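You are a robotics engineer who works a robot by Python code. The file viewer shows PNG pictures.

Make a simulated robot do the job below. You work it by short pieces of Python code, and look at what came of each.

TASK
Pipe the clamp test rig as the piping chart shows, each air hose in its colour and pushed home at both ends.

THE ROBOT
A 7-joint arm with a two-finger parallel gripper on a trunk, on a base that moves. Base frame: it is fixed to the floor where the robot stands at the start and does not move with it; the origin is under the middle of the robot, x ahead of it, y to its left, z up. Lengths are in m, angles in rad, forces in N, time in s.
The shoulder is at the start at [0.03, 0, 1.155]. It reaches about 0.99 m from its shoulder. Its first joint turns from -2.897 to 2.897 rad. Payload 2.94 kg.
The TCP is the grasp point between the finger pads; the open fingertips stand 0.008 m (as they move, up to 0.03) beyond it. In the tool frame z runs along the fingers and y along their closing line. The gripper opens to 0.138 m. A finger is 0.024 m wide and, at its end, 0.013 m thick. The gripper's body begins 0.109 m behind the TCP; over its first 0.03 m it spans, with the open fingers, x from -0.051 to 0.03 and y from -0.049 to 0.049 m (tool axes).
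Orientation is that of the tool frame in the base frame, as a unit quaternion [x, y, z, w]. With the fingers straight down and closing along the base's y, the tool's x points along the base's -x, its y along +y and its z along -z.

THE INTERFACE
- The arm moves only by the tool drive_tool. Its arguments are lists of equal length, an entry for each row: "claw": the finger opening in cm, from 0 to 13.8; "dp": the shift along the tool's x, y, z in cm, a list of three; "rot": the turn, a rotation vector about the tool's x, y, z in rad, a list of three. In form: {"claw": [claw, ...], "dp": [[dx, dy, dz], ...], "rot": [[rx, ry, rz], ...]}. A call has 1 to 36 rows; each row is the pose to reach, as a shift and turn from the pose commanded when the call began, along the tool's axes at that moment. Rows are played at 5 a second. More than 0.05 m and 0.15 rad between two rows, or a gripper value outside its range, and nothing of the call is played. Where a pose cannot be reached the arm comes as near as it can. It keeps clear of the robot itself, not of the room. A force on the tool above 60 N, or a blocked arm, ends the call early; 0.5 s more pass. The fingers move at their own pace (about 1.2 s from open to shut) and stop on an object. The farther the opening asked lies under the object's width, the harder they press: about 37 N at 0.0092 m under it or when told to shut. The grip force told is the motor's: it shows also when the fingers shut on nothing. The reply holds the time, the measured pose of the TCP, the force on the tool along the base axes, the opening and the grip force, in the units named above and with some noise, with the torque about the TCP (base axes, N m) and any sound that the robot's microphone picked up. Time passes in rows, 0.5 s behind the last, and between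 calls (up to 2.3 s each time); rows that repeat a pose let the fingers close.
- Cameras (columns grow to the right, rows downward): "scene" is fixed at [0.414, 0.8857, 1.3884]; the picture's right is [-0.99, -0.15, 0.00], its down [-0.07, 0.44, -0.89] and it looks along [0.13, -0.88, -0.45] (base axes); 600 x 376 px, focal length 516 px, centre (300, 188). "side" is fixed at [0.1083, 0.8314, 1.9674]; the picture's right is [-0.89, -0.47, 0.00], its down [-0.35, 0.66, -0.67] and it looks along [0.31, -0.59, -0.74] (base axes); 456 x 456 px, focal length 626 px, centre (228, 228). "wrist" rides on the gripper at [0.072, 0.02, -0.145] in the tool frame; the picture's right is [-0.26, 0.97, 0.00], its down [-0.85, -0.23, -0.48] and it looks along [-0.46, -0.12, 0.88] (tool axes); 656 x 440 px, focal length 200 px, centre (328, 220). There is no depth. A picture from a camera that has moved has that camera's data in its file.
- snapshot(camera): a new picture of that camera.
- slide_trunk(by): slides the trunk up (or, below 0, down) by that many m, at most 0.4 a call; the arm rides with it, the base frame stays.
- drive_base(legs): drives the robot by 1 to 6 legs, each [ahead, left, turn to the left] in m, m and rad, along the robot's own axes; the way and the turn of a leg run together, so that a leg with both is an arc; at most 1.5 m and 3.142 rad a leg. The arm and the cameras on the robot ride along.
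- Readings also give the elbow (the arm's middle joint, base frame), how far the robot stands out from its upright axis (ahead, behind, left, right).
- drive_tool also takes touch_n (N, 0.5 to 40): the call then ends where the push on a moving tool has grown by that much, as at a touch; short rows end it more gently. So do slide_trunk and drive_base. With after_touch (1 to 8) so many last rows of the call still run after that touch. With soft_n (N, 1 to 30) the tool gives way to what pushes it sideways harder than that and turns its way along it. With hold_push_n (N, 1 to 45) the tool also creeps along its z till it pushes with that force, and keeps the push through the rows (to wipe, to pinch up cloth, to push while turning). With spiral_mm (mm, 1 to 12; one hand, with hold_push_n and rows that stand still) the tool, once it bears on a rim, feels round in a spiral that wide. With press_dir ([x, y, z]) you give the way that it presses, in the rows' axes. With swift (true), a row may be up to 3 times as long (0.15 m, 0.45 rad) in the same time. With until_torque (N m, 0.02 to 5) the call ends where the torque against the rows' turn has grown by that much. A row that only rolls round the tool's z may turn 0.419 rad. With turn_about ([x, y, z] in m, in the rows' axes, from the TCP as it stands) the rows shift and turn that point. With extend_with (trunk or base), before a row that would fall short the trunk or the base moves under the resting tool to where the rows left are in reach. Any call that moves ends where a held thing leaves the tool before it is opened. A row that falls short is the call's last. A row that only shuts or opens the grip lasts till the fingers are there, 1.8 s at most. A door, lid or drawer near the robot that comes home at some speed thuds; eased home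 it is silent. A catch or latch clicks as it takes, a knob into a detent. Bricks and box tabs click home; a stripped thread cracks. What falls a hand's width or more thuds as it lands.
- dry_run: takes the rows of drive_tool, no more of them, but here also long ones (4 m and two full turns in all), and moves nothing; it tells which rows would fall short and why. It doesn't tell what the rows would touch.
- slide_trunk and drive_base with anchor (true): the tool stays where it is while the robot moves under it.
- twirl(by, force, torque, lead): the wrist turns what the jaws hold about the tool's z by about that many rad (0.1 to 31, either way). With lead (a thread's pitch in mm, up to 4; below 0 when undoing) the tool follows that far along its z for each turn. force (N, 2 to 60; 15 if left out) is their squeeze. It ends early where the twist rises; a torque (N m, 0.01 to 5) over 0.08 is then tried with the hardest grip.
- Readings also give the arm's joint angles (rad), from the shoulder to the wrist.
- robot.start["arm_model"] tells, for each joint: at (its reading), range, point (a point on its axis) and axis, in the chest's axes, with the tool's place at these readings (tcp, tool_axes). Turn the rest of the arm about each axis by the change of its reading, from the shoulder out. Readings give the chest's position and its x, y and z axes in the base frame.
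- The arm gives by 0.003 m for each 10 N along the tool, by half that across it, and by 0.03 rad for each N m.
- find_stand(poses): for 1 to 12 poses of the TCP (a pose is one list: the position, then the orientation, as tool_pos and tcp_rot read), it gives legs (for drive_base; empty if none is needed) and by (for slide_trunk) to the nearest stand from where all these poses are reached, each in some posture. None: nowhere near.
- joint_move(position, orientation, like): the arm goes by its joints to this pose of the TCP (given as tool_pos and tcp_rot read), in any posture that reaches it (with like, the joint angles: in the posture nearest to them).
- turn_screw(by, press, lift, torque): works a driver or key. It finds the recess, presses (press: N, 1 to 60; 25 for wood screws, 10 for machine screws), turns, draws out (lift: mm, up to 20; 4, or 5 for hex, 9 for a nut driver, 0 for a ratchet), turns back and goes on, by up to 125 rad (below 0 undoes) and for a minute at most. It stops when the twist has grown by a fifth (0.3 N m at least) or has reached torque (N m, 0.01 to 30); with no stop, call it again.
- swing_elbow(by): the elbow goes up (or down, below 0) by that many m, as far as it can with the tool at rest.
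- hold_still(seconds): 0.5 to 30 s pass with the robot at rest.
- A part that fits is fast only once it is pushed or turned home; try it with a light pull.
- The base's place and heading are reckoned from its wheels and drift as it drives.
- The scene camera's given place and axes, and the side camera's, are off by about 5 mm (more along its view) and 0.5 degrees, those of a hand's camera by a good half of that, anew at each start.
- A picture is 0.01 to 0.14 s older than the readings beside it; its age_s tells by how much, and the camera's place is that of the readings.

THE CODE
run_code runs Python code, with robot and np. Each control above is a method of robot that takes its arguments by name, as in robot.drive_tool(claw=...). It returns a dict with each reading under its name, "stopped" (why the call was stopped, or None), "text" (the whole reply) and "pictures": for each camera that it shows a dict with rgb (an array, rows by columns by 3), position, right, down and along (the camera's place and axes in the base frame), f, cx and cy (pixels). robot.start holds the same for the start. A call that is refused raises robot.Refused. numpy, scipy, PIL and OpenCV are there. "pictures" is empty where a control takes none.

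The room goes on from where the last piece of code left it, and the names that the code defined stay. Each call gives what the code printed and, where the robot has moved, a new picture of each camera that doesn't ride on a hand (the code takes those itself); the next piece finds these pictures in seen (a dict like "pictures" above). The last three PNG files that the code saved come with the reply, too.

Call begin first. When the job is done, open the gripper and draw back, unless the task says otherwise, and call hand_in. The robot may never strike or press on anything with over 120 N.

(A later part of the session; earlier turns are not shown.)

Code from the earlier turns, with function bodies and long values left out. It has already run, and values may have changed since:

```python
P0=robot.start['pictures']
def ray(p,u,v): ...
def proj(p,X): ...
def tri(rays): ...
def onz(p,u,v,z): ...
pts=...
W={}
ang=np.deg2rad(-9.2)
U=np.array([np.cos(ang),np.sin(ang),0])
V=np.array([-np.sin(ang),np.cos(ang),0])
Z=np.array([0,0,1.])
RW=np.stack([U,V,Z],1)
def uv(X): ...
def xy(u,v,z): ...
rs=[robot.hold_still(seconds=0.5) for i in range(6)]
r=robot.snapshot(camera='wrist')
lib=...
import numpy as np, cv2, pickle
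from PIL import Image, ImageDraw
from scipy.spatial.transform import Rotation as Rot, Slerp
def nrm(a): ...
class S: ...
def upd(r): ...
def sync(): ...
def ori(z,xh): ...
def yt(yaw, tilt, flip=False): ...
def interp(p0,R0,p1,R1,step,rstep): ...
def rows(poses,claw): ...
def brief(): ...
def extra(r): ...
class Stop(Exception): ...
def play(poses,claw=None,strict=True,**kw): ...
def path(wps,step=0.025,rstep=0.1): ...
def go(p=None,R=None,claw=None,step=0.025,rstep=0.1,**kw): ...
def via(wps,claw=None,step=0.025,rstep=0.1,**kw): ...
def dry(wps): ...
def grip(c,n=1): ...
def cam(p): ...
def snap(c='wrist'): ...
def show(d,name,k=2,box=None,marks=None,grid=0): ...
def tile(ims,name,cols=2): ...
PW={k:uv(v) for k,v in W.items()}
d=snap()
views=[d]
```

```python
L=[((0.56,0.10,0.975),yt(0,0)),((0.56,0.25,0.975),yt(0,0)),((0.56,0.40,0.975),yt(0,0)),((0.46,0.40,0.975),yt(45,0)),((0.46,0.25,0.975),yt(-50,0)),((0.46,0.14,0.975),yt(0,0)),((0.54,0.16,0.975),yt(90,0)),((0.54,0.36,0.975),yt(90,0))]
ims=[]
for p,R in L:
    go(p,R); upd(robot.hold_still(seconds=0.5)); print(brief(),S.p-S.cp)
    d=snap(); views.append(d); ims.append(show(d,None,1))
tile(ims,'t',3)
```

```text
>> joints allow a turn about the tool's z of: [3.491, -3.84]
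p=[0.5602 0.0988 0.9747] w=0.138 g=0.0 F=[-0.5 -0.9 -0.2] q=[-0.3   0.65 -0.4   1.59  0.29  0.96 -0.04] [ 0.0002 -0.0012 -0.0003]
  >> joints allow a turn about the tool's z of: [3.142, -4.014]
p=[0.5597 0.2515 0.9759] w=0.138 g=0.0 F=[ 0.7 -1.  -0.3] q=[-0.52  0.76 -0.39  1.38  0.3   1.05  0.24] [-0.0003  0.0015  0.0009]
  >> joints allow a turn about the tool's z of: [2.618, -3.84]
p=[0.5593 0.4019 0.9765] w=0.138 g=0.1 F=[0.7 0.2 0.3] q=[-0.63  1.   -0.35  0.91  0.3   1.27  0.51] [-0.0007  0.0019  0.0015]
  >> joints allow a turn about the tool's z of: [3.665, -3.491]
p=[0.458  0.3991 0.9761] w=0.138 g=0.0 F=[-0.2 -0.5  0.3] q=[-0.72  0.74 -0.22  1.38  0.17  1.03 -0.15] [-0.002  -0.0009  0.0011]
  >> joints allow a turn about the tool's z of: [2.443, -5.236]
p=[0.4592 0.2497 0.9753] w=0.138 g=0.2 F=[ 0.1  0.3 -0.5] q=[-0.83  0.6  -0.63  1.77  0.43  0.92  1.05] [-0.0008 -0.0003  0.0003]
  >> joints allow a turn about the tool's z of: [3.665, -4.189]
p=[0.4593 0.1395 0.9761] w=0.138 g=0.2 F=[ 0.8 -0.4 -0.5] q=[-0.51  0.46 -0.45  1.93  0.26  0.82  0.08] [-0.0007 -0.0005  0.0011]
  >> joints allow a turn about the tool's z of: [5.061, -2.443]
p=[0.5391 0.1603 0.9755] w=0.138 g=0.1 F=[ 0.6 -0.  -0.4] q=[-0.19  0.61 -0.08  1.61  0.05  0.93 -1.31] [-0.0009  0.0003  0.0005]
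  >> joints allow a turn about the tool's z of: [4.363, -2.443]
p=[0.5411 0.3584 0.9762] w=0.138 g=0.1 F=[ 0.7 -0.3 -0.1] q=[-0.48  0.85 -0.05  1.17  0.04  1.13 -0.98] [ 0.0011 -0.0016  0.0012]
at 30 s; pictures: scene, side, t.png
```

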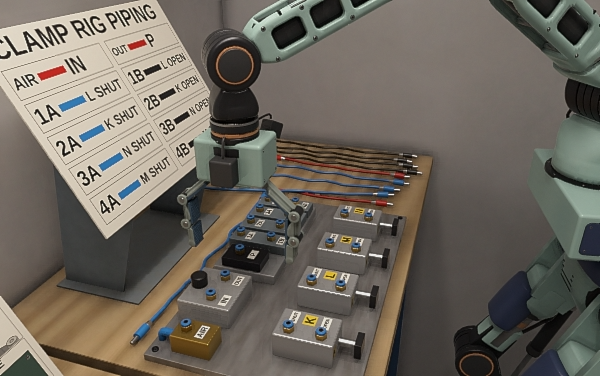

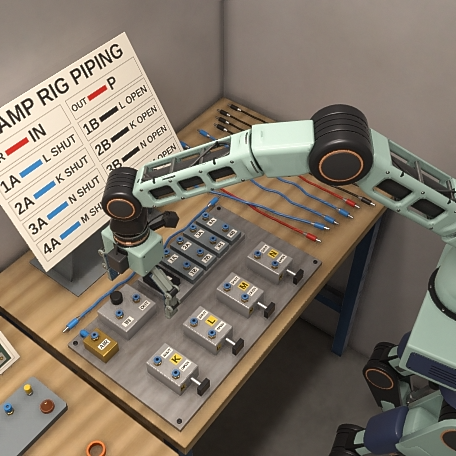

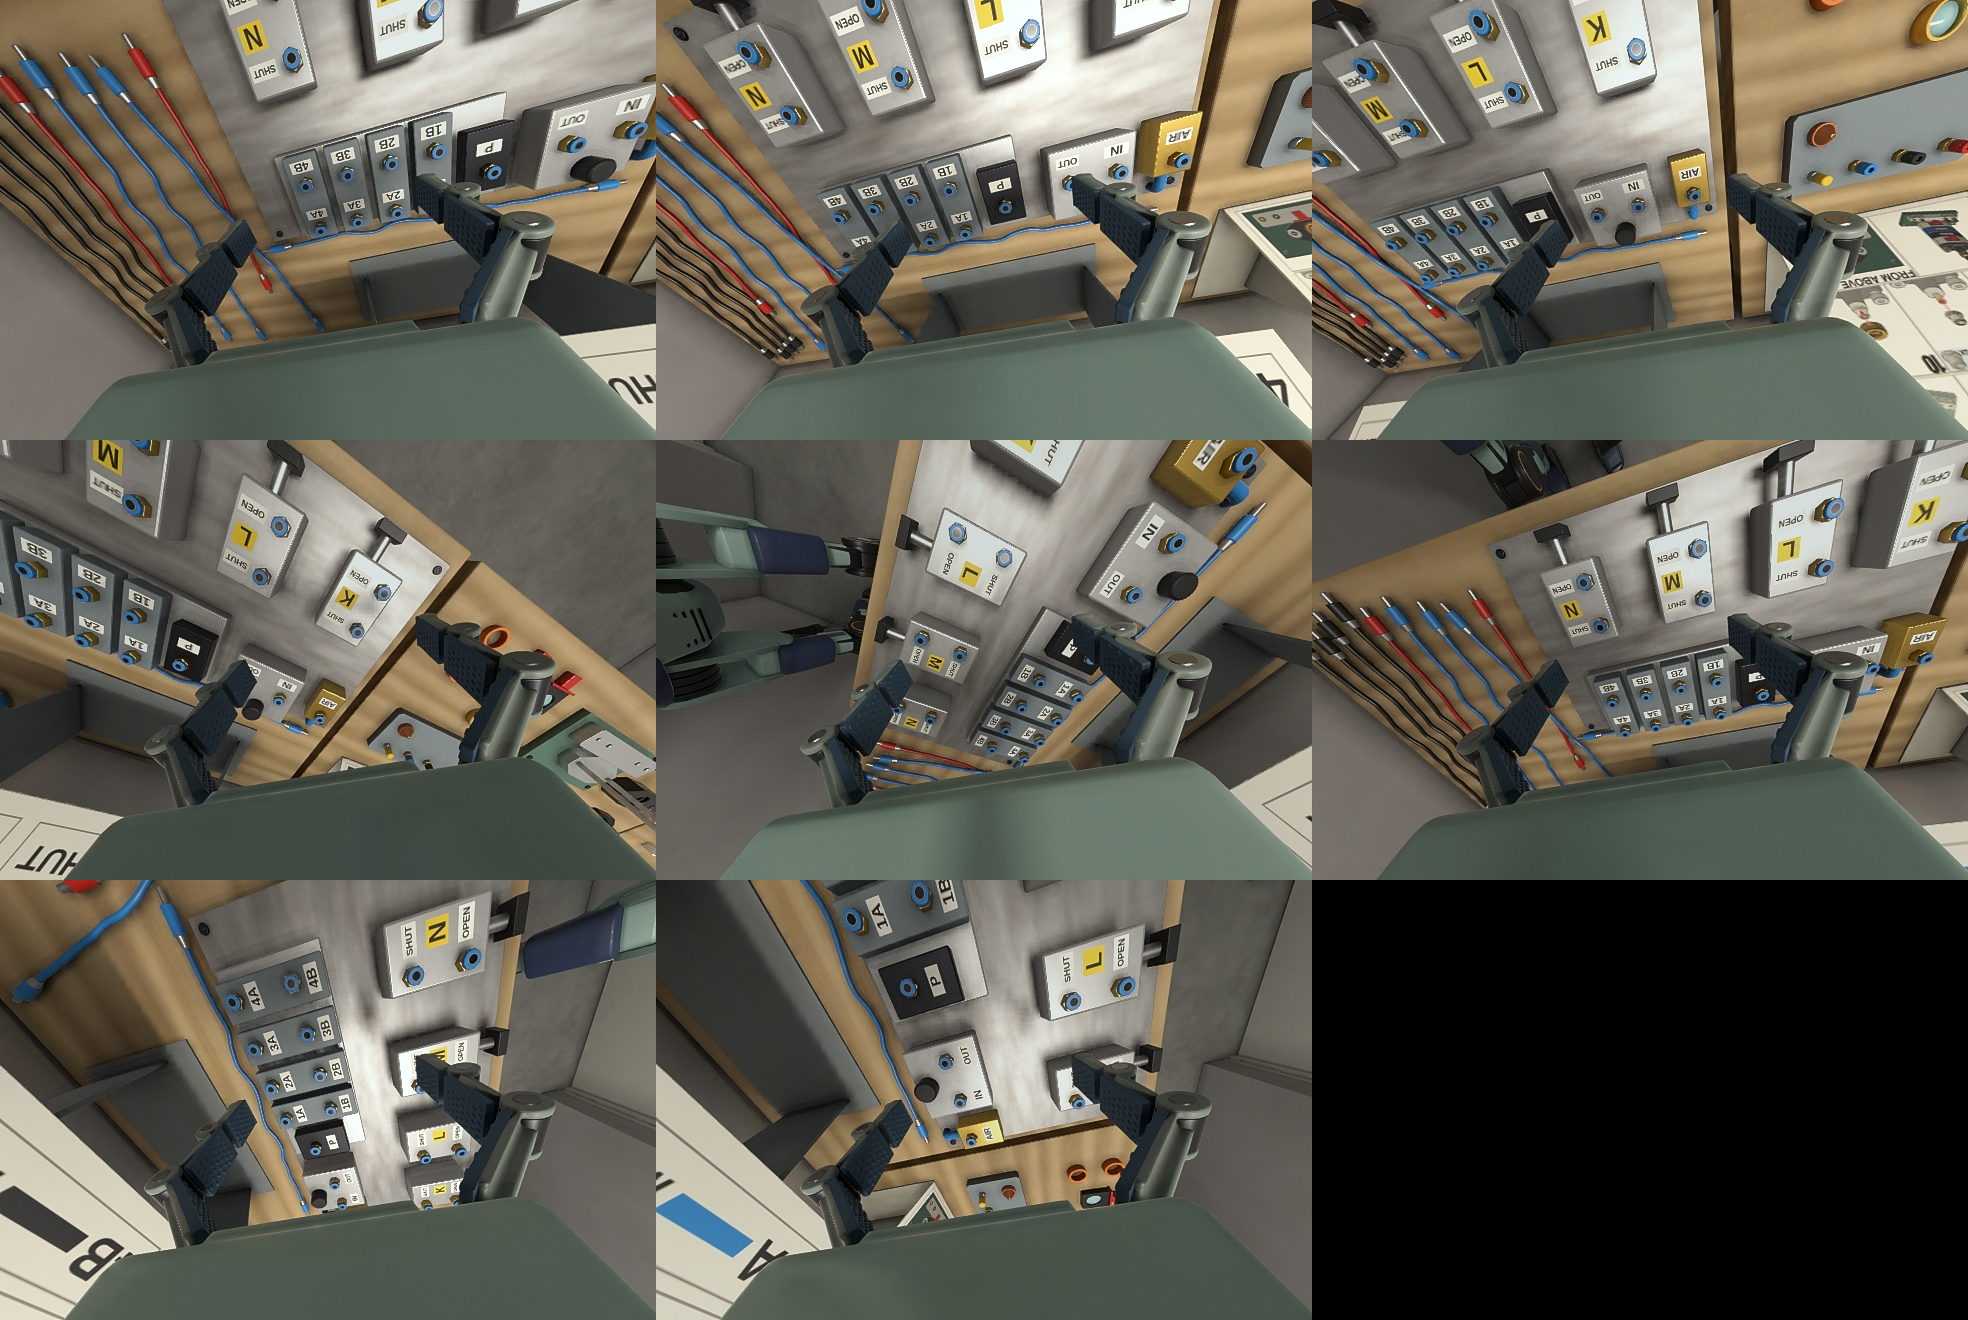

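```python
_extra0=extra
def extra(r):
    return ' | '.join(l for l in _extra0(r).split(' | ') if not l.startswith('joints allow'))
L=[((0.56,0.36,0.99),yt(45,45)),((0.60,0.36,0.975),yt(0,45)),((0.60,0.16,0.975),yt(0,45)),((0.58,0.14,0.975),yt(70,45)),((0.45,0.2,0.985),yt(70,45)),((0.45,0.38,0.985),yt(40,45)),((0.48,0.12,0.985),yt(0,30))]
ims=[]
for p,R in L:
    print(dry([(p,R)]))
    go(p,R); upd(robot.hold_still(seconds=0.5)); print(brief(),S.p-S.cp)
    d=snap(); views.append(d); ims.append(show(d,None,1))
tile(ims,'t',3)
```

```text
every row is in reach
p=[0.5607 0.3599 0.9896] w=0.138 g=0.1 F=[ 0.7 -0.5  0.3] q=[ 0.17  0.64  0.64  1.96  0.58 -0.15 -1.  ] [ 0.0007 -0.0001 -0.0004]
every row is in reach
p=[0.5995 0.358  0.9754] w=0.138 g=0.1 F=[-0.3  0.1  0. ] q=[-0.36  0.73  0.32  1.71  1.58 -0.67 -1.15] [-0.0005 -0.002   0.0004]
every row is in reach
p=[0.5991 0.1615 0.9768] w=0.138 g=0.1 F=[-0.2  0.1  0. ] q=[-0.04  0.51  0.22  2.12  0.99 -0.43 -0.74] [-0.0009  0.0015  0.0018]
every row is in reach
p=[0.579  0.1394 0.9764] w=0.138 g=0.1 F=[-1.   0.1 -0.1] q=[ 1.07  1.09  1.18  1.83 -0.41  0.51 -1.04] [-0.001  -0.0006  0.0014]
every row is in reach
p=[0.4501 0.1982 0.9844] w=0.138 g=0.0 F=[-0.9 -0.5 -0.6] q=[ 1.15  0.87  1.24  2.29 -0.37  0.19 -0.9 ] [ 0.0001 -0.0018 -0.0006]
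every row is in reach
p=[0.449  0.3812 0.9849] w=0.138 g=0.1 F=[ 0.5 -0.  -0.7] q=[-0.11  0.48  0.55  2.24  0.61 -0.39 -0.7 ] [-0.001   0.0012 -0.0001]
every row is in reach
p=[0.4803 0.1181 0.9865] w=0.138 g=0.0 F=[0.5 0.2 0.3] q=[-0.1   0.23  0.09  2.34  1.92 -0.2  -1.64] [ 0.0003 -0.0019  0.0015]
at 49 s; pictures: scene, side, t.png
```

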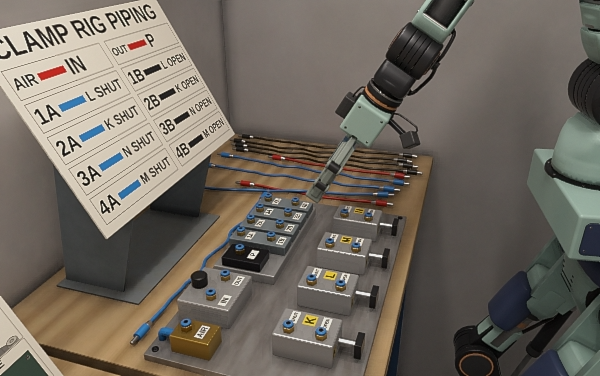

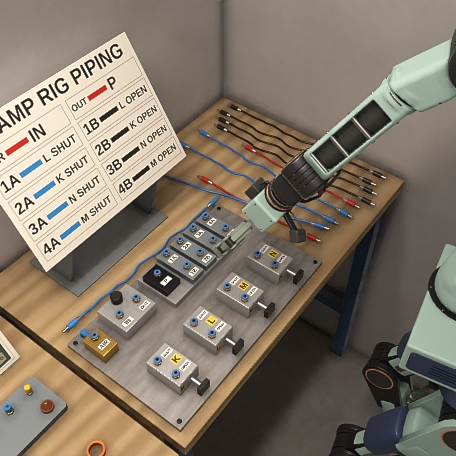

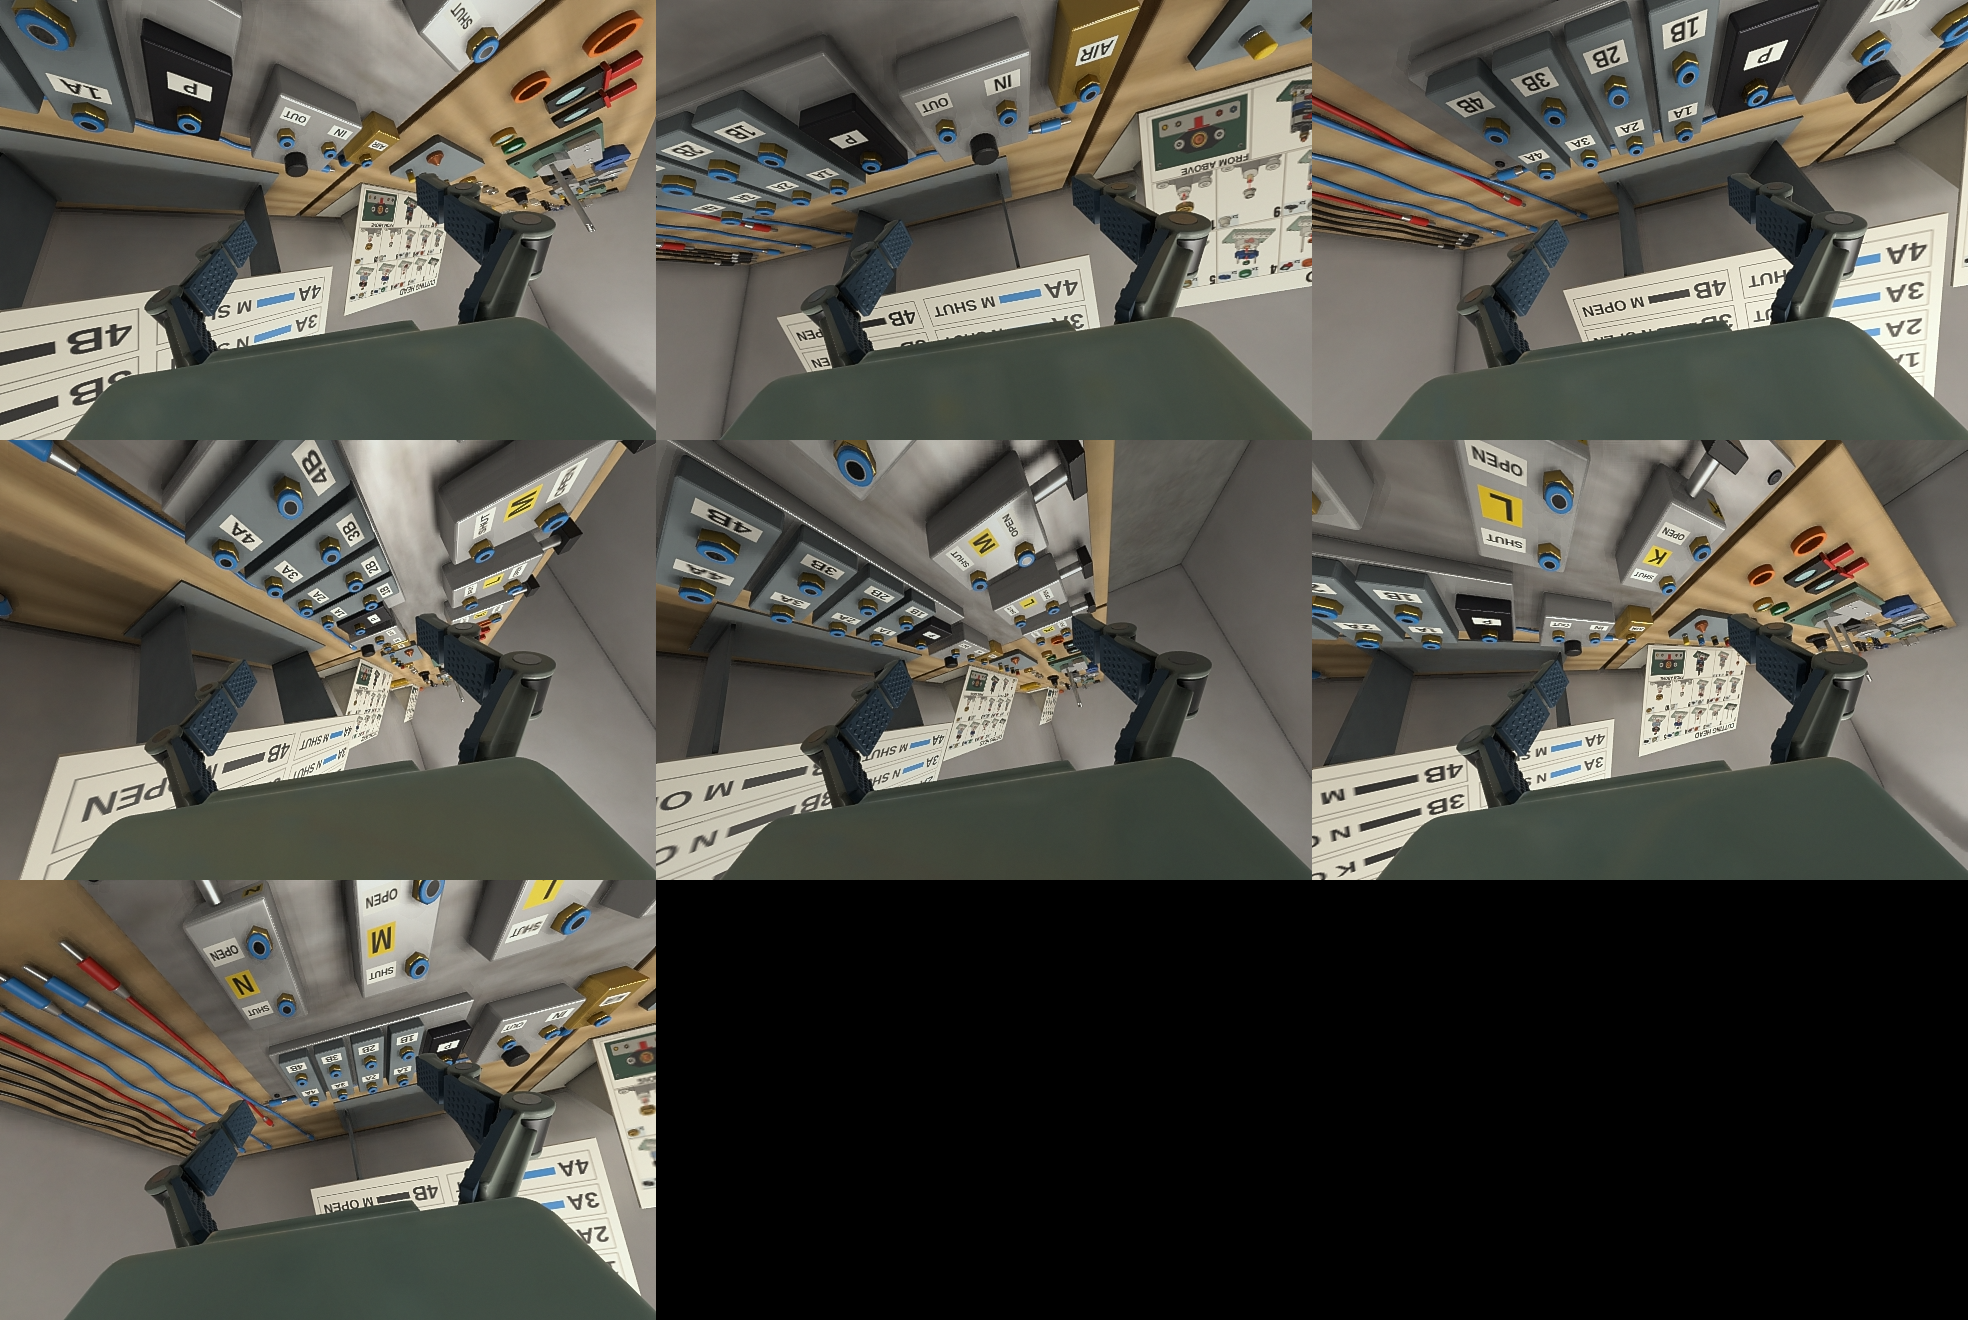

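```python
PORTS=['AIR','IN','OUT','P','1A','1B','2A','2B','3A','3B','4A','4B','KS','KO','LS','LO','MS','MO','NS','NO']
def rectify(d,c,half=0.02,res=0.0002,e1=(1,0,0),e2=(0,1,0)):
    n=int(round(2*half/res));g=(np.arange(n)-(n-1)/2)*res
    A,B=np.meshgrid(g,g)
    X=np.asarray(c)+A[...,None]*np.asarray(e1,float)+B[...,None]*np.asarray(e2,float)
    q=proj(d,X).astype(np.float32)-0.5
    return cv2.remap(d['rgb'],q[...,0],q[...,1],cv2.INTER_CUBIC),X
def find_hole(d,c):
    if (c-d['position'])@d['along']<0.03: return None
    q=proj(d,c)
    if not(12<q[0]<d['rgb'].shape[1]-12 and 12<q[1]<d['rgb'].shape[0]-12): return None
    v=nrm(c-d['position'])
    if -v[2]<0.42 or np.linalg.norm(c-d['position'])>0.36: return None
    im,X=rectify(d,c,0.018)
    f=im.astype(float);bl=(f[...,2]-f[...,0])
    top=np.percentile(bl,95)
    if top<50: return None
    m=(bl>top*0.55).astype(np.uint8)
    n,lab,st,ce=cv2.connectedComponentsWithStats(1-m,connectivity=4)
    best=None
    for i in range(1,n):
        x,y,w,h,a=st[i]
        if x==0 or y==0 or x+w==m.shape[1] or y+h==m.shape[0]: continue
        dia=2*np.sqrt(a/np.pi)*0.0002
        if 0.006<dia<0.0125 and 0.75<w/h<1.33 and a/(w*h)>0.68:
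            Xc=X[lab==i].mean(0);best=(proj(d,Xc),dia,Xc)
    return best
obs=[];dias=[]
for j,d in enumerate(views):
    for k in PORTS:
        h=find_hole(d,PW[k])
        if h: obs.append((j,k,h[0]));dias.append(h[1])
print(len(obs),np.mean(dias),{k:sum(o[1]==k for o in obs) for k in PORTS})
d=views[0];t0=d['tR'].T@(d['position']-d['tp']);Rc0=d['tR'].T@np.stack([d['right'],d['down'],d['along']],1);Rc0=Rot.from_matrix(Rc0).as_matrix();print(t0,Rc0)
from scipy.optimize import least_squares
def unpack(x):
    return t0+x[:3],Rc0@Rot.from_rotvec(x[3:6]).as_matrix(),199.7+x[6],x[7],{k:x[8+3*i:11+3*i] for i,k in enumerate(PORTS)}
def res(x,usek=0):
    t,Rc,f,k1,Pp=unpack(x);out=[]
    for j,k,q in obs:
        d=views[j];Xc=(d['tR']@Rc).T@(Pp[k]-d['tp']-d['tR']@t);n=Xc[:2]/Xc[2]
        n=n*(1+usek*k1*(n@n))
        out+=list(np.array([328,220])+f*n-q)
    return np.array(out+[x[7]*1.0,x[6]*0.1])
for usek in (1,0):
    x0=np.concatenate([np.zeros(8)]+[PW[k] for k in PORTS])
    s=least_squares(res,x0,loss='soft_l1',f_scale=0.5,args=(usek,),x_scale='jac')
    r_=res(s.x,usek)[:-2].reshape(-1,2);print(usek,s.x[:8],'rms',np.sqrt((r_**2).mean()),np.abs(r_).max())
t,Rc,f,k1,Pp=unpack(s.x)
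for k in PORTS: print(k,Pp[k],Pp[k]-PW[k])
for j in range(len(views)):
    rr=r_[[o[0]==j for o in obs]]
    if len(rr): print(j,len(rr),rr.mean(0),rr.std(0))
```

```text
103 0.007852402027544976 {'AIR': 2, 'IN': 4, 'OUT': 5, 'P': 5, '1A': 3, '1B': 10, '2A': 3, '2B': 10, '3A': 2, '3B': 8, '4A': 3, '4B': 7, 'KS': 4, 'KO': 0, 'LS': 6, 'LO': 7, 'MS': 7, 'MO': 5, 'NS': 7, 'NO': 5}
[ 0.0728  0.0202 -0.1455] [[-0.2612 -0.8491 -0.4592]
 [ 0.9653 -0.2314 -0.1213]
 [-0.0033 -0.4749  0.88  ]]
1 [-0.0029 -0.0025  0.0055 -0.0006 -0.005  -0.0023  0.7533 -0.0016] rms 0.49219773615033935 1.8326830098766607
0 [-0.0029 -0.0023  0.0051 -0.     -0.0057 -0.0023  0.9595  0.    ] rms 0.4975059165230185 1.8273474307648598
AIR [0.5884 0.4578 0.9032] [-0.0053  0.0041  0.0069]
IN [0.5817 0.3925 0.9099] [-0.0051  0.0035  0.0072]
OUT [0.5809 0.3425 0.9108] [-0.0053  0.0029  0.0068]
P [0.5887 0.2674 0.911 ] [-0.0067  0.0048  0.0081]
1A [0.6101 0.2124 0.9118] [-0.008   0.006   0.0095]
1B [0.5523 0.2131 0.9112] [-0.0052  0.0046  0.0084]
2A [0.61   0.1665 0.911 ] [-0.0062  0.0041  0.0077]
2B [0.552  0.1669 0.911 ] [-0.0057  0.0049  0.0075]
3A [0.6077 0.1204 0.9145] [-0.0082  0.0046  0.0113]
3B [0.552  0.1209 0.9109] [-0.0068  0.006   0.0084]
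4A [0.6094 0.0748 0.9111] [-0.0079  0.0068  0.0086]
4B [0.5519 0.0749 0.9107] [-0.0058  0.0054  0.0079]
KS [0.4475 0.4279 0.915 ] [-0.0031  0.001   0.005 ]
KO [-68.1427  34.8322 -39.6669] [-68.547   34.4054 -40.5772]
LS [0.4471 0.3177 0.915 ] [-0.0041  0.0022  0.0067]
LO [0.401  0.318  0.9153] [-0.003   0.001   0.0055]
MS [0.4464 0.2081 0.9148] [-0.0044  0.002   0.0047]
MO [0.4006 0.2084 0.9148] [-0.0039  0.0033  0.006 ]
NS [0.4465 0.0981 0.9141] [-0.0044  0.0033  0.0052]
NO [0.4    0.0985 0.914 ] [-0.0044  0.0038  0.0052]
0 6 [0.1623 0.234 ] [0.1246 0.2586]
1 7 [ 0.1355 -0.2251] [0.2133 0.1437]
2 11 [-0.089  -0.5312] [0.2194 0.385 ]
3 10 [-0.18   -0.1057] [0.2255 0.2415]
4 9 [0.4276 1.0164] [0.4444 0.5965]
5 7 [0.3107 0.1953] [0.2207 0.1303]
6 9 [0.1494 0.0431] [0.173  0.1834]
7 11 [-0.6825 -0.1622] [0.5488 0.2582]
8 8 [0.2966 0.0761] [0.2538 0.3954]
9 4 [-0.8257 -0.2617] [0.7338 0.2203]
10 3 [0.0925 0.2475] [0.1249 0.0712]
11 4 [-0.2791  0.4865] [0.1171 0.291 ]
12 3 [-0.2254 -0.0196] [0.3248 0.0985]
13 4 [ 0.6482 -0.154 ] [0.3348 0.043 ]
14 2 [ 0.1152 -0.3124] [0.1688 0.2632]
15 5 [-0.3656  0.1749] [0.2715 0.3095]
at 49 s; pictures: none, as the robot has not moved
```

```python
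print(S.r['tcp_rot'])
def holes(d,Pp):
    out={}
    for k in PORTS:
        h=find_hole(d,Pp[k])
        if h: out[k]=h[0]
    return out
Pp['KO']=Pp['KS']+np.array([-0.046,0.0003,0]);Pp['3A']=(Pp['2A']+Pp['4A'])/2
def recam(d,t,Rc,f):
    d=dict(d);d['position']=d['tp']+d['tR']@t;M=d['tR']@Rc;d['right'],d['down'],d['along']=M[:,0],M[:,1],M[:,2];d['f']=f;return d
obs=[]
for j,d in enumerate(views):
    for k,q in holes(recam(d,t,Rc,f),Pp).items(): obs.append((j,k,q))
print(len(obs),{k:sum(o[1]==k for o in obs) for k in PORTS})
NV=len(views);Pini={k:Pp[k].copy() for k in PORTS}
def res2(x):
    t,Rc,f,k1,Pq=unpack(x);e=x[68:].reshape(NV,6);out=[]
    Rs=[views[j]['tR']@Rot.from_rotvec(e[j,3:]).as_matrix() for j in range(NV)]
    for j,k,q in obs:
        Xc=(Rs[j]@Rc).T@(Pq[k]-views[j]['tp']-e[j,:3]-Rs[j]@t)
        out+=list((np.array([328,220])+f*Xc[:2]/Xc[2]-q)/0.15)
    out+=list(e[:,:3].ravel()/0.0005)+list(e[:,3:].ravel()/0.002)+[x[7],x[6]/0.3]+list(x[:3]/0.003)
    for grp in (['1A','2A','3A','4A','1B','2B','3B','4B','P'],['KS','KO','LS','LO','MS','MO','NS','NO'],['IN','OUT']):
        zz=np.array([Pq[k][2] for k in grp]);out+=list((zz-zz.mean())/0.0003)
    out+=list((Pq['KO']-Pq['KS']-Pq['LO']+Pq['LS'])/0.0002)
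    return np.array(out)
x0=np.concatenate([s.x[:8]]+[Pini[k] for k in PORTS]+[np.zeros(6*NV)])
s2=least_squares(res2,x0,loss='soft_l1',f_scale=2,x_scale='jac')
r_=res2(s2.x)[:2*len(obs)]*0.15;print(s2.x[:8],np.sqrt((r_**2).mean()))
t,Rc,f,k1,Pp=unpack(s2.x)
for k in PORTS: print(k,Pp[k])
print(np.round(s2.x[68:].reshape(NV,6)*1000,1))
S.HE=(t,Rc,f);PT={k:Pp[k].copy() for k in PORTS}
# fixed cameras
S.FC={}
for ci,c in enumerate(['scene','side']):
    d0=cam(P0[c]);M0=Rot.from_matrix(np.stack([d0['right'],d0['down'],d0['along']],1)).as_matrix()
    def mk(x):
        M=M0@Rot.from_rotvec(x[3:]).as_matrix();return dict(position=d0['position']+x[:3],right=M[:,0],down=M[:,1],along=M[:,2],f=d0['f'],cx=d0['cx'],cy=d0['cy'])
    def rf(x):
        dd=mk(x);return np.concatenate([(proj(dd,PT[k])-np.array(pts[k][ci])/3)/0.4 for k in PORTS]+[x[:3]/0.008,x[3:]/0.01])
    sf=least_squares(rf,np.zeros(6));print(c,sf.x,np.sqrt((rf(sf.x)[:40]**2).mean())*0.4);S.FC[c]=mk(sf.x)
for k,(a,b) in pts.items():
    if k not in PORTS: print(k,tri([ray(S.FC['scene'],a[0]/3,a[1]/3),ray(S.FC['side'],b[0]/3,b[1]/3)])[0])
```

```text
[0.075, 0.963, -0.018, 0.26]
111 {'AIR': 4, 'IN': 6, 'OUT': 6, 'P': 8, '1A': 4, '1B': 11, '2A': 4, '2B': 10, '3A': 2, '3B': 8, '4A': 3, '4B': 5, 'KS': 3, 'KO': 0, 'LS': 7, 'LO': 7, 'MS': 7, 'MO': 4, 'NS': 7, 'NO': 5}
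[-0.0038 -0.002   0.0056  0.0023 -0.008  -0.0032  0.0043 -0.    ] 0.030263650035536334
AIR [0.587  0.4573 0.9054]
IN [0.5808 0.3924 0.9112]
OUT [0.5806 0.3424 0.9112]
P [0.5883 0.2675 0.9112]
1A [0.6101 0.2124 0.9112]
1B [0.5522 0.2127 0.9112]
2A [0.6098 0.1665 0.9111]
2B [0.552  0.1668 0.9112]
3A [0.6097 0.1206 0.9111]
3B [0.5518 0.1208 0.9111]
4A [0.6095 0.0747 0.9111]
4B [0.5517 0.0749 0.9111]
KS [0.4472 0.4278 0.9152]
KO [0.4012 0.428  0.9151]
LS [0.4467 0.318  0.9153]
LO [0.4008 0.3181 0.9152]
MS [0.4463 0.2081 0.9152]
MO [0.4003 0.2083 0.9152]
NS [0.4459 0.0983 0.9152]
NO [0.4    0.0984 0.9152]
[[ 0.5  0.2 -0.1 -0.2 -0.6 -1.5]
 [-0.6  0.1  1.  -0.5  0.1  0.3]
 [-0.7  0.2  0.5 -1.1 -0.   0.3]
 [-0.1 -0.2 -0.3 -0.4 -0.2  0.8]
 [ 0.8  0.7 -0.5 -0.1 -1.4  0.1]
 [ 0.1  0.   0.8  0.1  0.  -0.3]
 [ 0.   0.1  0.1  0.7 -0.  -0.1]
 [ 0.3 -0.3 -0.   0.   0.4 -2.3]
 [-0.6  0.3 -0.3 -0.3 -0.3 -0.5]
 [-0.5 -0.6  0.3 -0.3  1.5  0.3]
 [ 0.3 -0.1  0.2 -0.  -0.2  1. ]
 [ 0.2 -0.6 -0.2  1.  -0.4  0.8]
 [ 0.2  0.1 -0.4  0.6 -0.2 -0.1]
 [-0.3  0.4 -0.3 -0.1  0.1  0. ]
 [-0.3  0.1 -0.3 -0.6 -0.1  0.2]
 [ 0.5 -0.4 -0.2  1.1  1.3  0.6]]
scene [ 0.0026 -0.      0.0041  0.0003  0.0056  0.002 ] 0.1930819539448903
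side [-0.0007 -0.      0.0011 -0.0014  0.0015 -0.0026] 0.20730148908222082
corner [ 0.3119 -0.3697  0.8524]
red1a [ 0.3987 -0.0577  0.8594]
red1b [ 0.7198 -0.0591  0.8606]
blue4a [0.6691 0.4506 0.8609]
chart_br [0.6945 0.033  1.0184]
chart_bl [0.6964 0.4533 1.0185]
base_fl [0.7148 0.3911 0.8545]
base_fr [0.7107 0.0976 0.8582]
base_bl [0.8716 0.391  0.8545]
screw [0.6258 0.4816 0.8675]
screw2 [0.349  0.0078 0.8673]
knob [0.6132 0.3669 0.9163]
at 49 s; pictures: none, as the robot has not moved
```

```python
views=[recam(d,*S.HE) for d in views]
go((0.46,-0.02,1.0),yt(0,0))
go((0.46,-0.10,0.92),yt(0,0)); print(brief())
dA=snap()
go((0.46,-0.17,0.92),yt(0,0)); dB=snap()
go((0.50,-0.10,0.96),yt(0,0),claw=1.4); grip(1.4,3); print(brief()); dC=snap()
tile([show(dA,None,2),show(dC,None,2)],'t',1)
def top(d,u0,u1,v0,v1,z,res=0.0005,name=None,grid=0.05,marks=()):
    # picture: right = -v ; up = +u
    us=np.arange(u1,u0,-res)-res/2;vs=np.arange(v1,v0,-res)-res/2
    Vv,Uu=np.meshgrid(vs,us);X=np.stack([Uu,Vv,np.full_like(Uu,z)],-1)
    q=proj(d,X).astype(np.float32)-0.5
    q[((X-d['position'])@d['along'])<0.01]=-10
    im=Image.fromarray(cv2.remap(d['rgb'],q[...,0],q[...,1],cv2.INTER_CUBIC));dr=ImageDraw.Draw(im)
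    for g in np.arange(np.ceil(u0/grid)*grid,u1,grid):
        y=(u1-g)/res;dr.line([(0,y),(10,y)],fill=(255,255,0));dr.text((12,y-5),f'{g:.2f}',fill=(255,255,0))
        for h in np.arange(np.ceil(v0/grid)*grid,v1,grid):
            x=(v1-h)/res;dr.line([(x-2,y),(x+2,y)],fill=(255,255,0));dr.line([(x,y-2),(x,y+2)],fill=(255,255,0))
    for h in np.arange(np.ceil(v0/grid)*grid,v1,grid):
        x=(v1-h)/res;dr.line([(x,0),(x,10)],fill=(255,255,0));dr.text((x+2,10),f'{h:.2f}',fill=(255,255,0))
    for m in marks:
        x=(v1-m[1])/res;y=(u1-m[0])/res;dr.line([(x-4,y),(x+4,y)],fill=(0,255,0));dr.line([(x,y-4),(x,y+4)],fill=(0,255,0))
    if name: im.save(name+'.png')
    return im
tile([top(dA,0.34,0.46,-0.36,-0.02,0.86,0.0002,grid=0.02),top(dB,0.34,0.46,-0.36,-0.02,0.86,0.0002,grid=0.02)],'t2',1)
```

```text
p=[ 0.4594 -0.1023  0.9201] w=0.138 g=0.0 F=[-0.2 -0.7  0.2] q=[ 1.15  0.75  0.95  1.99  2.31 -0.85 -2.71]
p=[ 0.5007 -0.0994  0.9603] w=0.0142 g=0.4 F=[ 0.9 -0.4 -0.1] q=[ 1.14  0.8   1.05  1.83  2.33 -1.02 -2.73]
at 55 s; pictures: scene, side, t.png, t2.png
```

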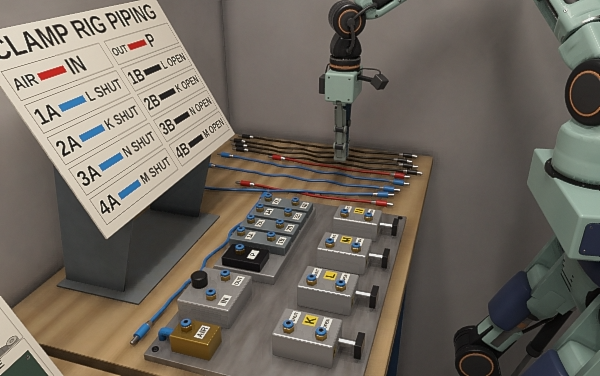

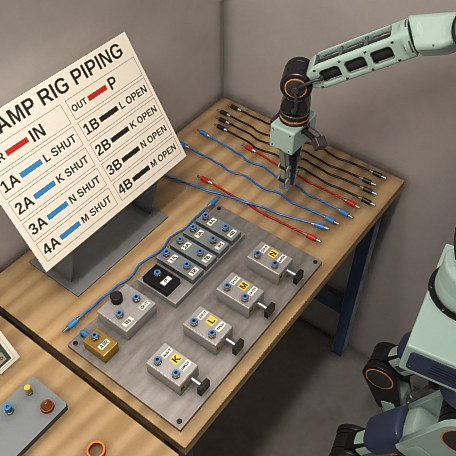

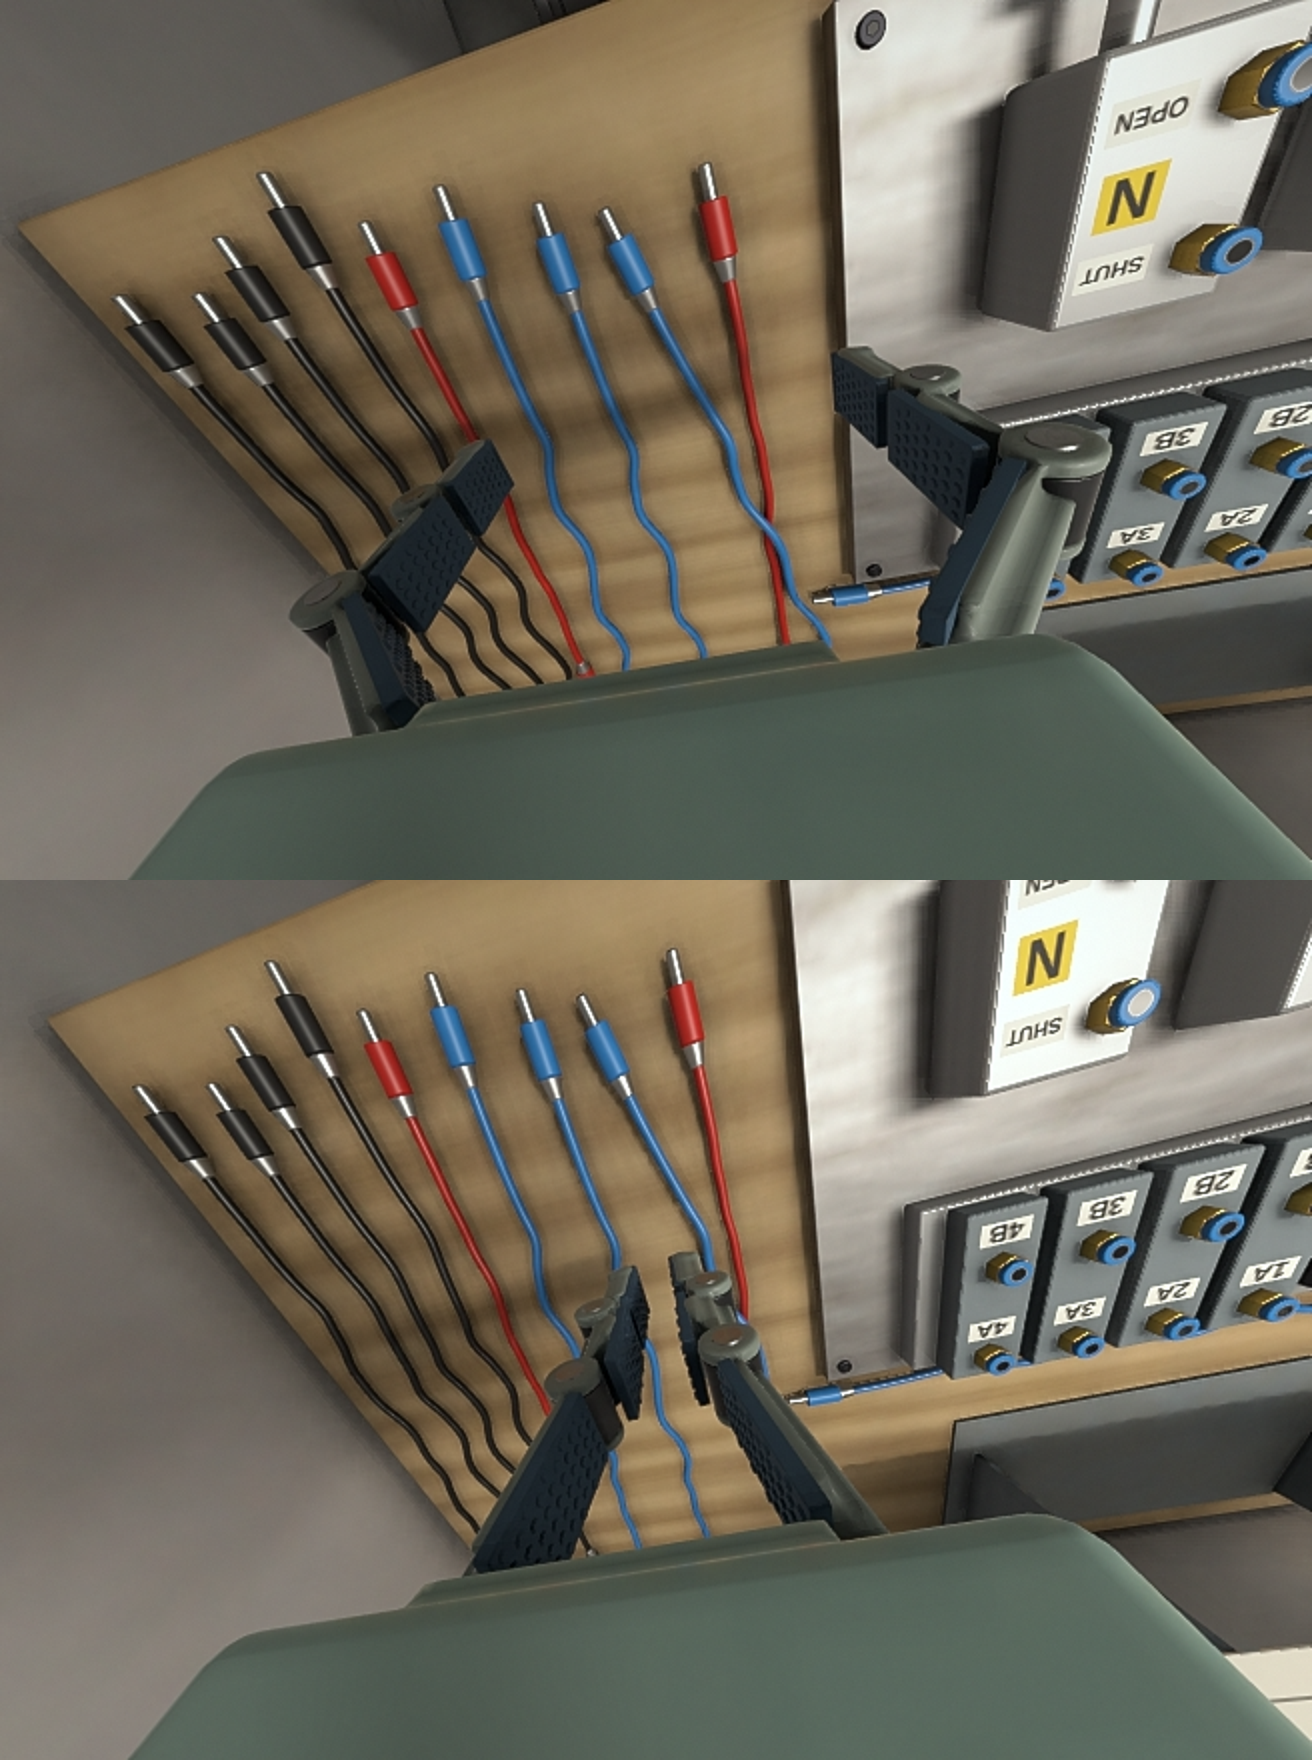

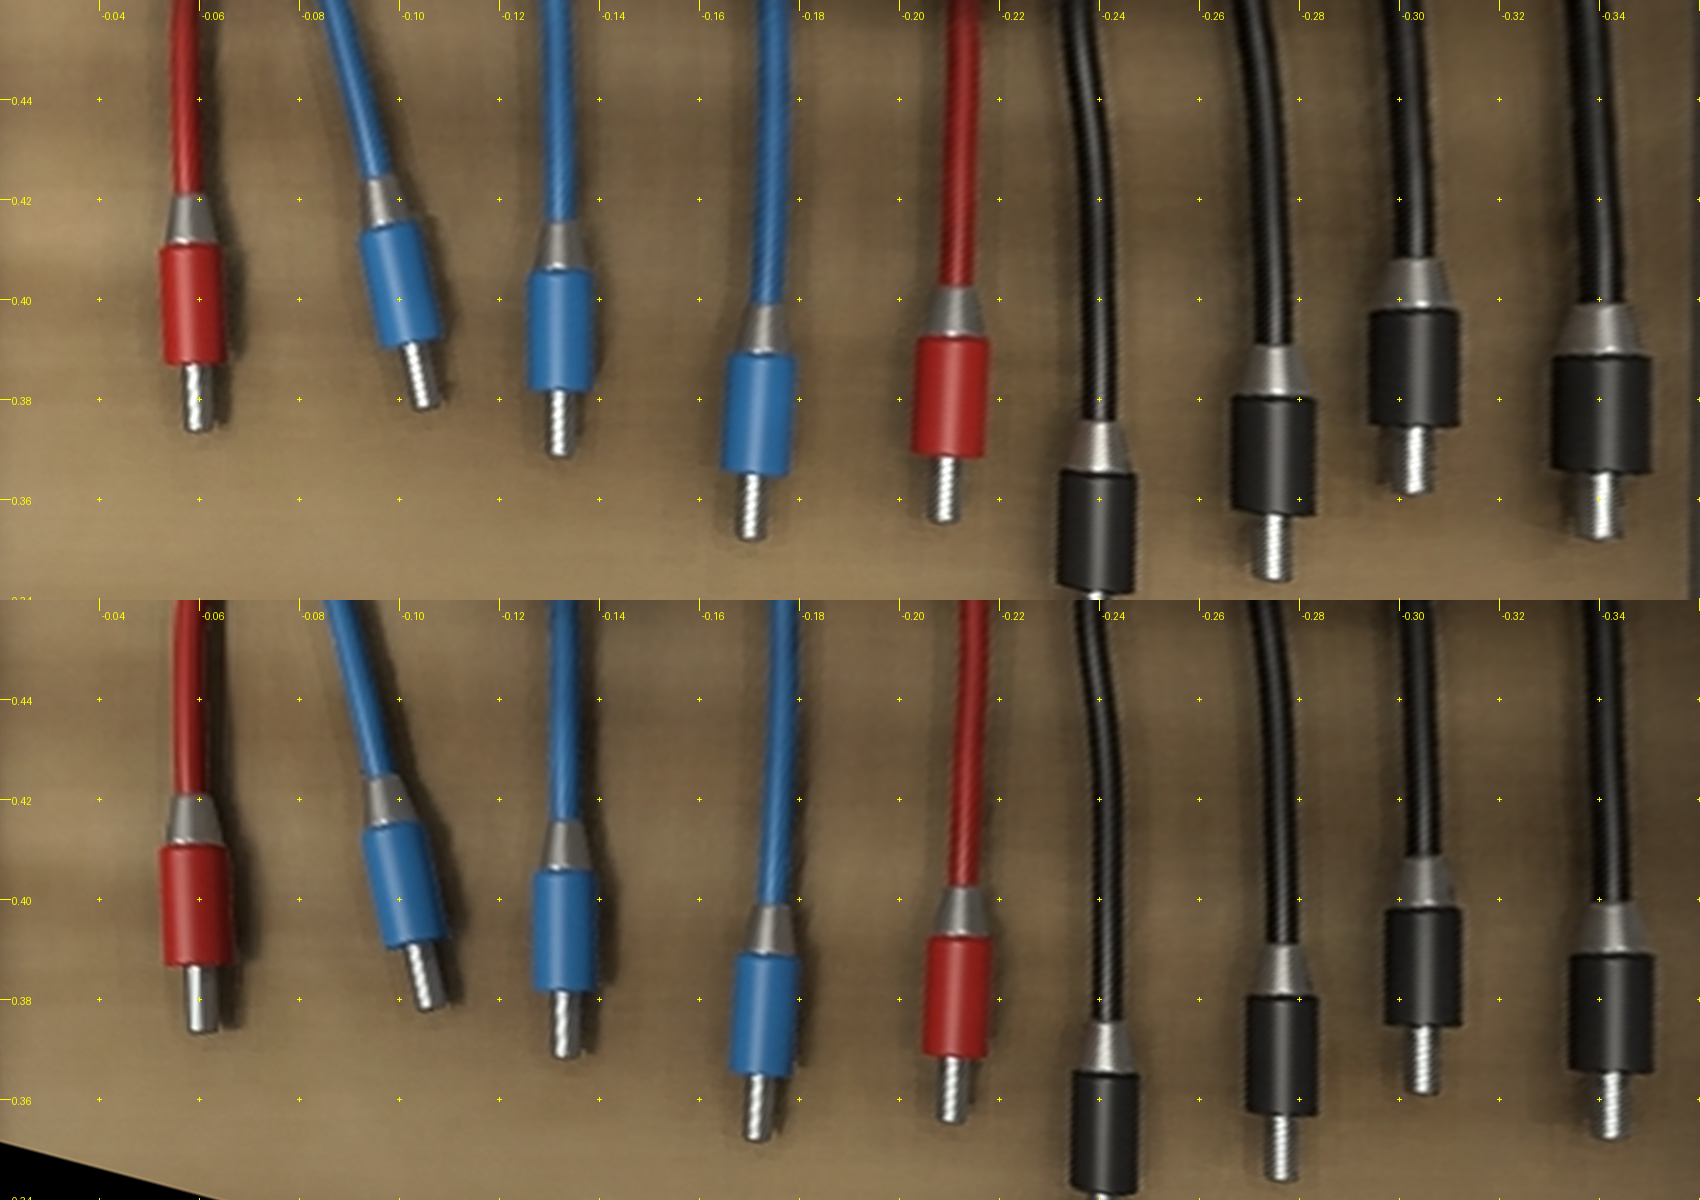

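```python
AM=robot.start['arm_model'];qa=np.array(AM['at']);QR=np.array(AM['range']);JP=np.array(AM['point']);JA=np.array([nrm(a) for a in AM['axis']])
TA=Rot.from_matrix(np.array(AM['tool_axes']).T).as_matrix()
def rotm(a,t):
    K=np.array([[0,-a[2],a[1]],[a[2],0,-a[0]],[-a[1],a[0],0]]);return np.eye(3)+np.sin(t)*K+(1-np.cos(t))*K@K
def fk(q,dz=0):
    R=RW.T@np.array(S.r['chest axes']).T;p=uv(np.array(S.r['chest position']))+Z*dz;ps=[];ax=[]
    for i in range(7):
        ps.append(p+R@JP[i]);ax.append(R@JA[i])
        Ri=rotm(JA[i],q[i]-qa[i]);p=p+R@(JP[i]-Ri@JP[i]);R=R@Ri
    return p+R@np.array(AM['tcp']),R@TA,np.array(ps),np.array(ax)
def ik(p,R,q0,dz=0,qpref=None,it=80):
    q=np.array(q0,float);p=np.asarray(p,float)
    for n in range(it):
        pp,RR,ps,ax=fk(q,dz);e=np.concatenate([p-pp,0.3*Rot.from_matrix(R@RR.T).as_rotvec()])
        J=np.concatenate([np.cross(ax,pp-ps).T,0.3*ax.T]);Ji=J.T@np.linalg.inv(J@J.T+1e-4*np.eye(6))
        dq=Ji@e
        if qpref is not None and n<it-15: dq+=0.3*(np.eye(7)-Ji@J)@(qpref-q)
        elif np.linalg.norm(e)<1e-5: break
        q=np.clip(q+dq*min(1,0.3/max(1e-9,np.abs(dq).max())),QR[:,0],QR[:,1])
    return q,np.linalg.norm(e)
pp,RR,ps,ax=fk(S.q);print(pp-S.p,Rot.from_matrix(RR.T@S.R).as_rotvec());print(ps,uv(S.r['elbow']))
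QN=np.array([0,0.6,0,1.7,0,0.8,0])
for dz in (0,-0.1,-0.2):
    print('dz',dz)
    for nm,p,R in [('pick',(0.42,-0.1,0.88),yt(180,45,True)),('pickw',(0.42,-0.33,0.88),yt(180,45,True)),('4A',(0.59,0.075,0.95),yt(0,45)),('4A y60',(0.6,0.06,0.95),yt(60,45)),('AIR',(0.57,0.457,0.95),yt(30,45)),('NO',(0.38,0.1,0.95),yt(0,45)),('NO60',(0.38,0.1,0.95),yt(60,45)),('KO',(0.38,0.43,0.95),yt(0,45)),('far',(0.88,-0.15,0.88),yt(0,45,True)),('side',(0.55,-0.2,0.88),yt(-90,45,True))]:
        q,e=ik(p,R,QN,dz,QN);print(nm,np.round(q,2),round(e,4),fk(q,dz)[2][3])
```

```text
[-0.0005  0.     -0.0005] [ 0.0014  0.0003 -0.0005]
[[ 0.0292  0.0049  1.0142]
 [ 0.0292  0.0049  1.1542]
 [ 0.0724 -0.059   1.2297]
 [ 0.2046 -0.2013  1.3939]
 [ 0.3134 -0.1808  1.3557]
 [ 0.4996 -0.0993  1.2318]
 [ 0.4997 -0.0993  1.1618]] [ 0.202  -0.2009  1.3962]
dz 0
pick [ 0.27  1.05 -0.1   1.34 -0.05  1.52 -0.18] 0.0 [ 0.3557 -0.0359  1.3041]
pickw [ 0.6   1.29 -0.21  0.83 -0.19  1.71 -0.53] 0.0 [ 0.3477 -0.1525  1.2213]
4A [-0.17  0.52 -0.16  2.23  0.21 -0.38 -0.  ] 0.0 [0.2275 0.0675 1.45  ]
4A y60 [ 1.15  1.06  1.07  1.83 -0.25  0.43 -1.17] 0.0 [ 0.2319 -0.2473  1.3155]
AIR [-0.82  0.77 -0.3   1.71  0.23 -0.08  0.09] 0.0 [0.1902 0.2283 1.3886]
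NO [-0.31  0.16  0.07  2.57  0.63 -0.68 -0.12] 0.1868 [0.1096 0.0486 1.504 ]
NO60 [ 1.54  0.88  1.23  2.57 -0.67  0.05 -0.76] 0.0054 [ 0.1144 -0.2676  1.3761]
KO [-1.86  1.02 -1.08  1.95  0.29  0.32  1.08] 0.0 [-0.0809  0.3014  1.3295]
far [ 0.65  1.4   0.72  0.79 -0.9   0.37 -3.  ] 0.0016 [ 0.3569 -0.1433  1.1916]
side [-0.01  0.93 -0.27  1.67 -0.87  0.78 -0.86] 0.0 [0.3338 0.0492 1.3439]
dz -0.1
pick [ 0.27  0.87 -0.12  1.37 -0.06  1.68 -0.2 ] 0.0 [ 0.3238 -0.0303  1.2609]
pickw [ 0.59  1.12 -0.22  0.87 -0.22  1.83 -0.58] 0.0 [ 0.3341 -0.1435  1.1797]
4A [-0.44  0.29 -0.45  2.19  0.23 -0.09 -0.02] 0.0 [0.148  0.0673 1.39  ]
4A y60 [ 1.18  0.84  1.13  1.8  -0.01  0.58 -1.23] 0.0 [ 0.2008 -0.2158  1.2835]
AIR [-0.86  0.6  -0.36  1.68  0.01  0.12  0.28] 0.0 [0.1587 0.1952 1.3331]
NO [-0.38 -0.26  0.    2.57 -1.75  0.38  2.16] 0.1347 [-0.023  -0.0259  1.4107]
NO60 [ 0.23  0.02 -0.2   2.53  1.22  0.82 -2.31] 0.0 [ 0.0685 -0.0048  1.4135]
KO [-1.05  0.43 -0.    1.92 -1.12  0.83  2.03] 0.0 [0.0928 0.176  1.3663]
far [ 0.68  1.25  0.79  0.84 -0.87  0.51 -3.  ] 0.0051 [ 0.3439 -0.1474  1.1466]
side [ 0.03  0.71 -0.22  1.69 -0.85  0.92 -1.  ] 0.0 [0.2888 0.0329 1.3044]
dz -0.2
pick [ 0.26  0.73 -0.13  1.31 -0.08  1.87 -0.22] 0.0 [ 0.2929 -0.0261  1.1997]
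pickw [ 0.6   1.02 -0.23  0.78 -0.26  2.01 -0.65] 0.0 [ 0.32   -0.1388  1.1139]
4A [-0.22  0.09 -0.2   2.08 -0.52  0.23  0.65] 0.0 [0.0928 0.0228 1.3097]
4A y60 [ 0.67  0.39  0.35  1.69  0.77  0.95 -1.66] 0.0 [ 0.1806 -0.0659  1.2748]
AIR [-0.72  0.45 -0.17  1.57 -0.27  0.37  0.46] 0.0 [0.1525 0.1462 1.2634]
NO [ 0.29 -0.56  0.48  2.57 -0.06  0.33  0.43] 0.0074 [-0.1326  0.0416  1.2755]
NO60 [-0.14 -0.25 -0.5   2.39  0.85  0.89 -1.78] 0.0 [-0.0227 -0.0282  1.3105]
KO [-0.91  0.29  0.17  1.81 -0.99  1.    1.78] 0.0 [0.0889 0.1263 1.2896]
far [ 0.69  1.16  0.93  0.74 -0.88  0.71 -3.  ] 0.0211 [ 0.336  -0.1412  1.0776]
side [ 0.06  0.55 -0.17  1.64 -0.81  1.09 -1.17] 0.0 [0.2445 0.0213 1.2442]
at 55 s; pictures: none, as the robot has not moved
```

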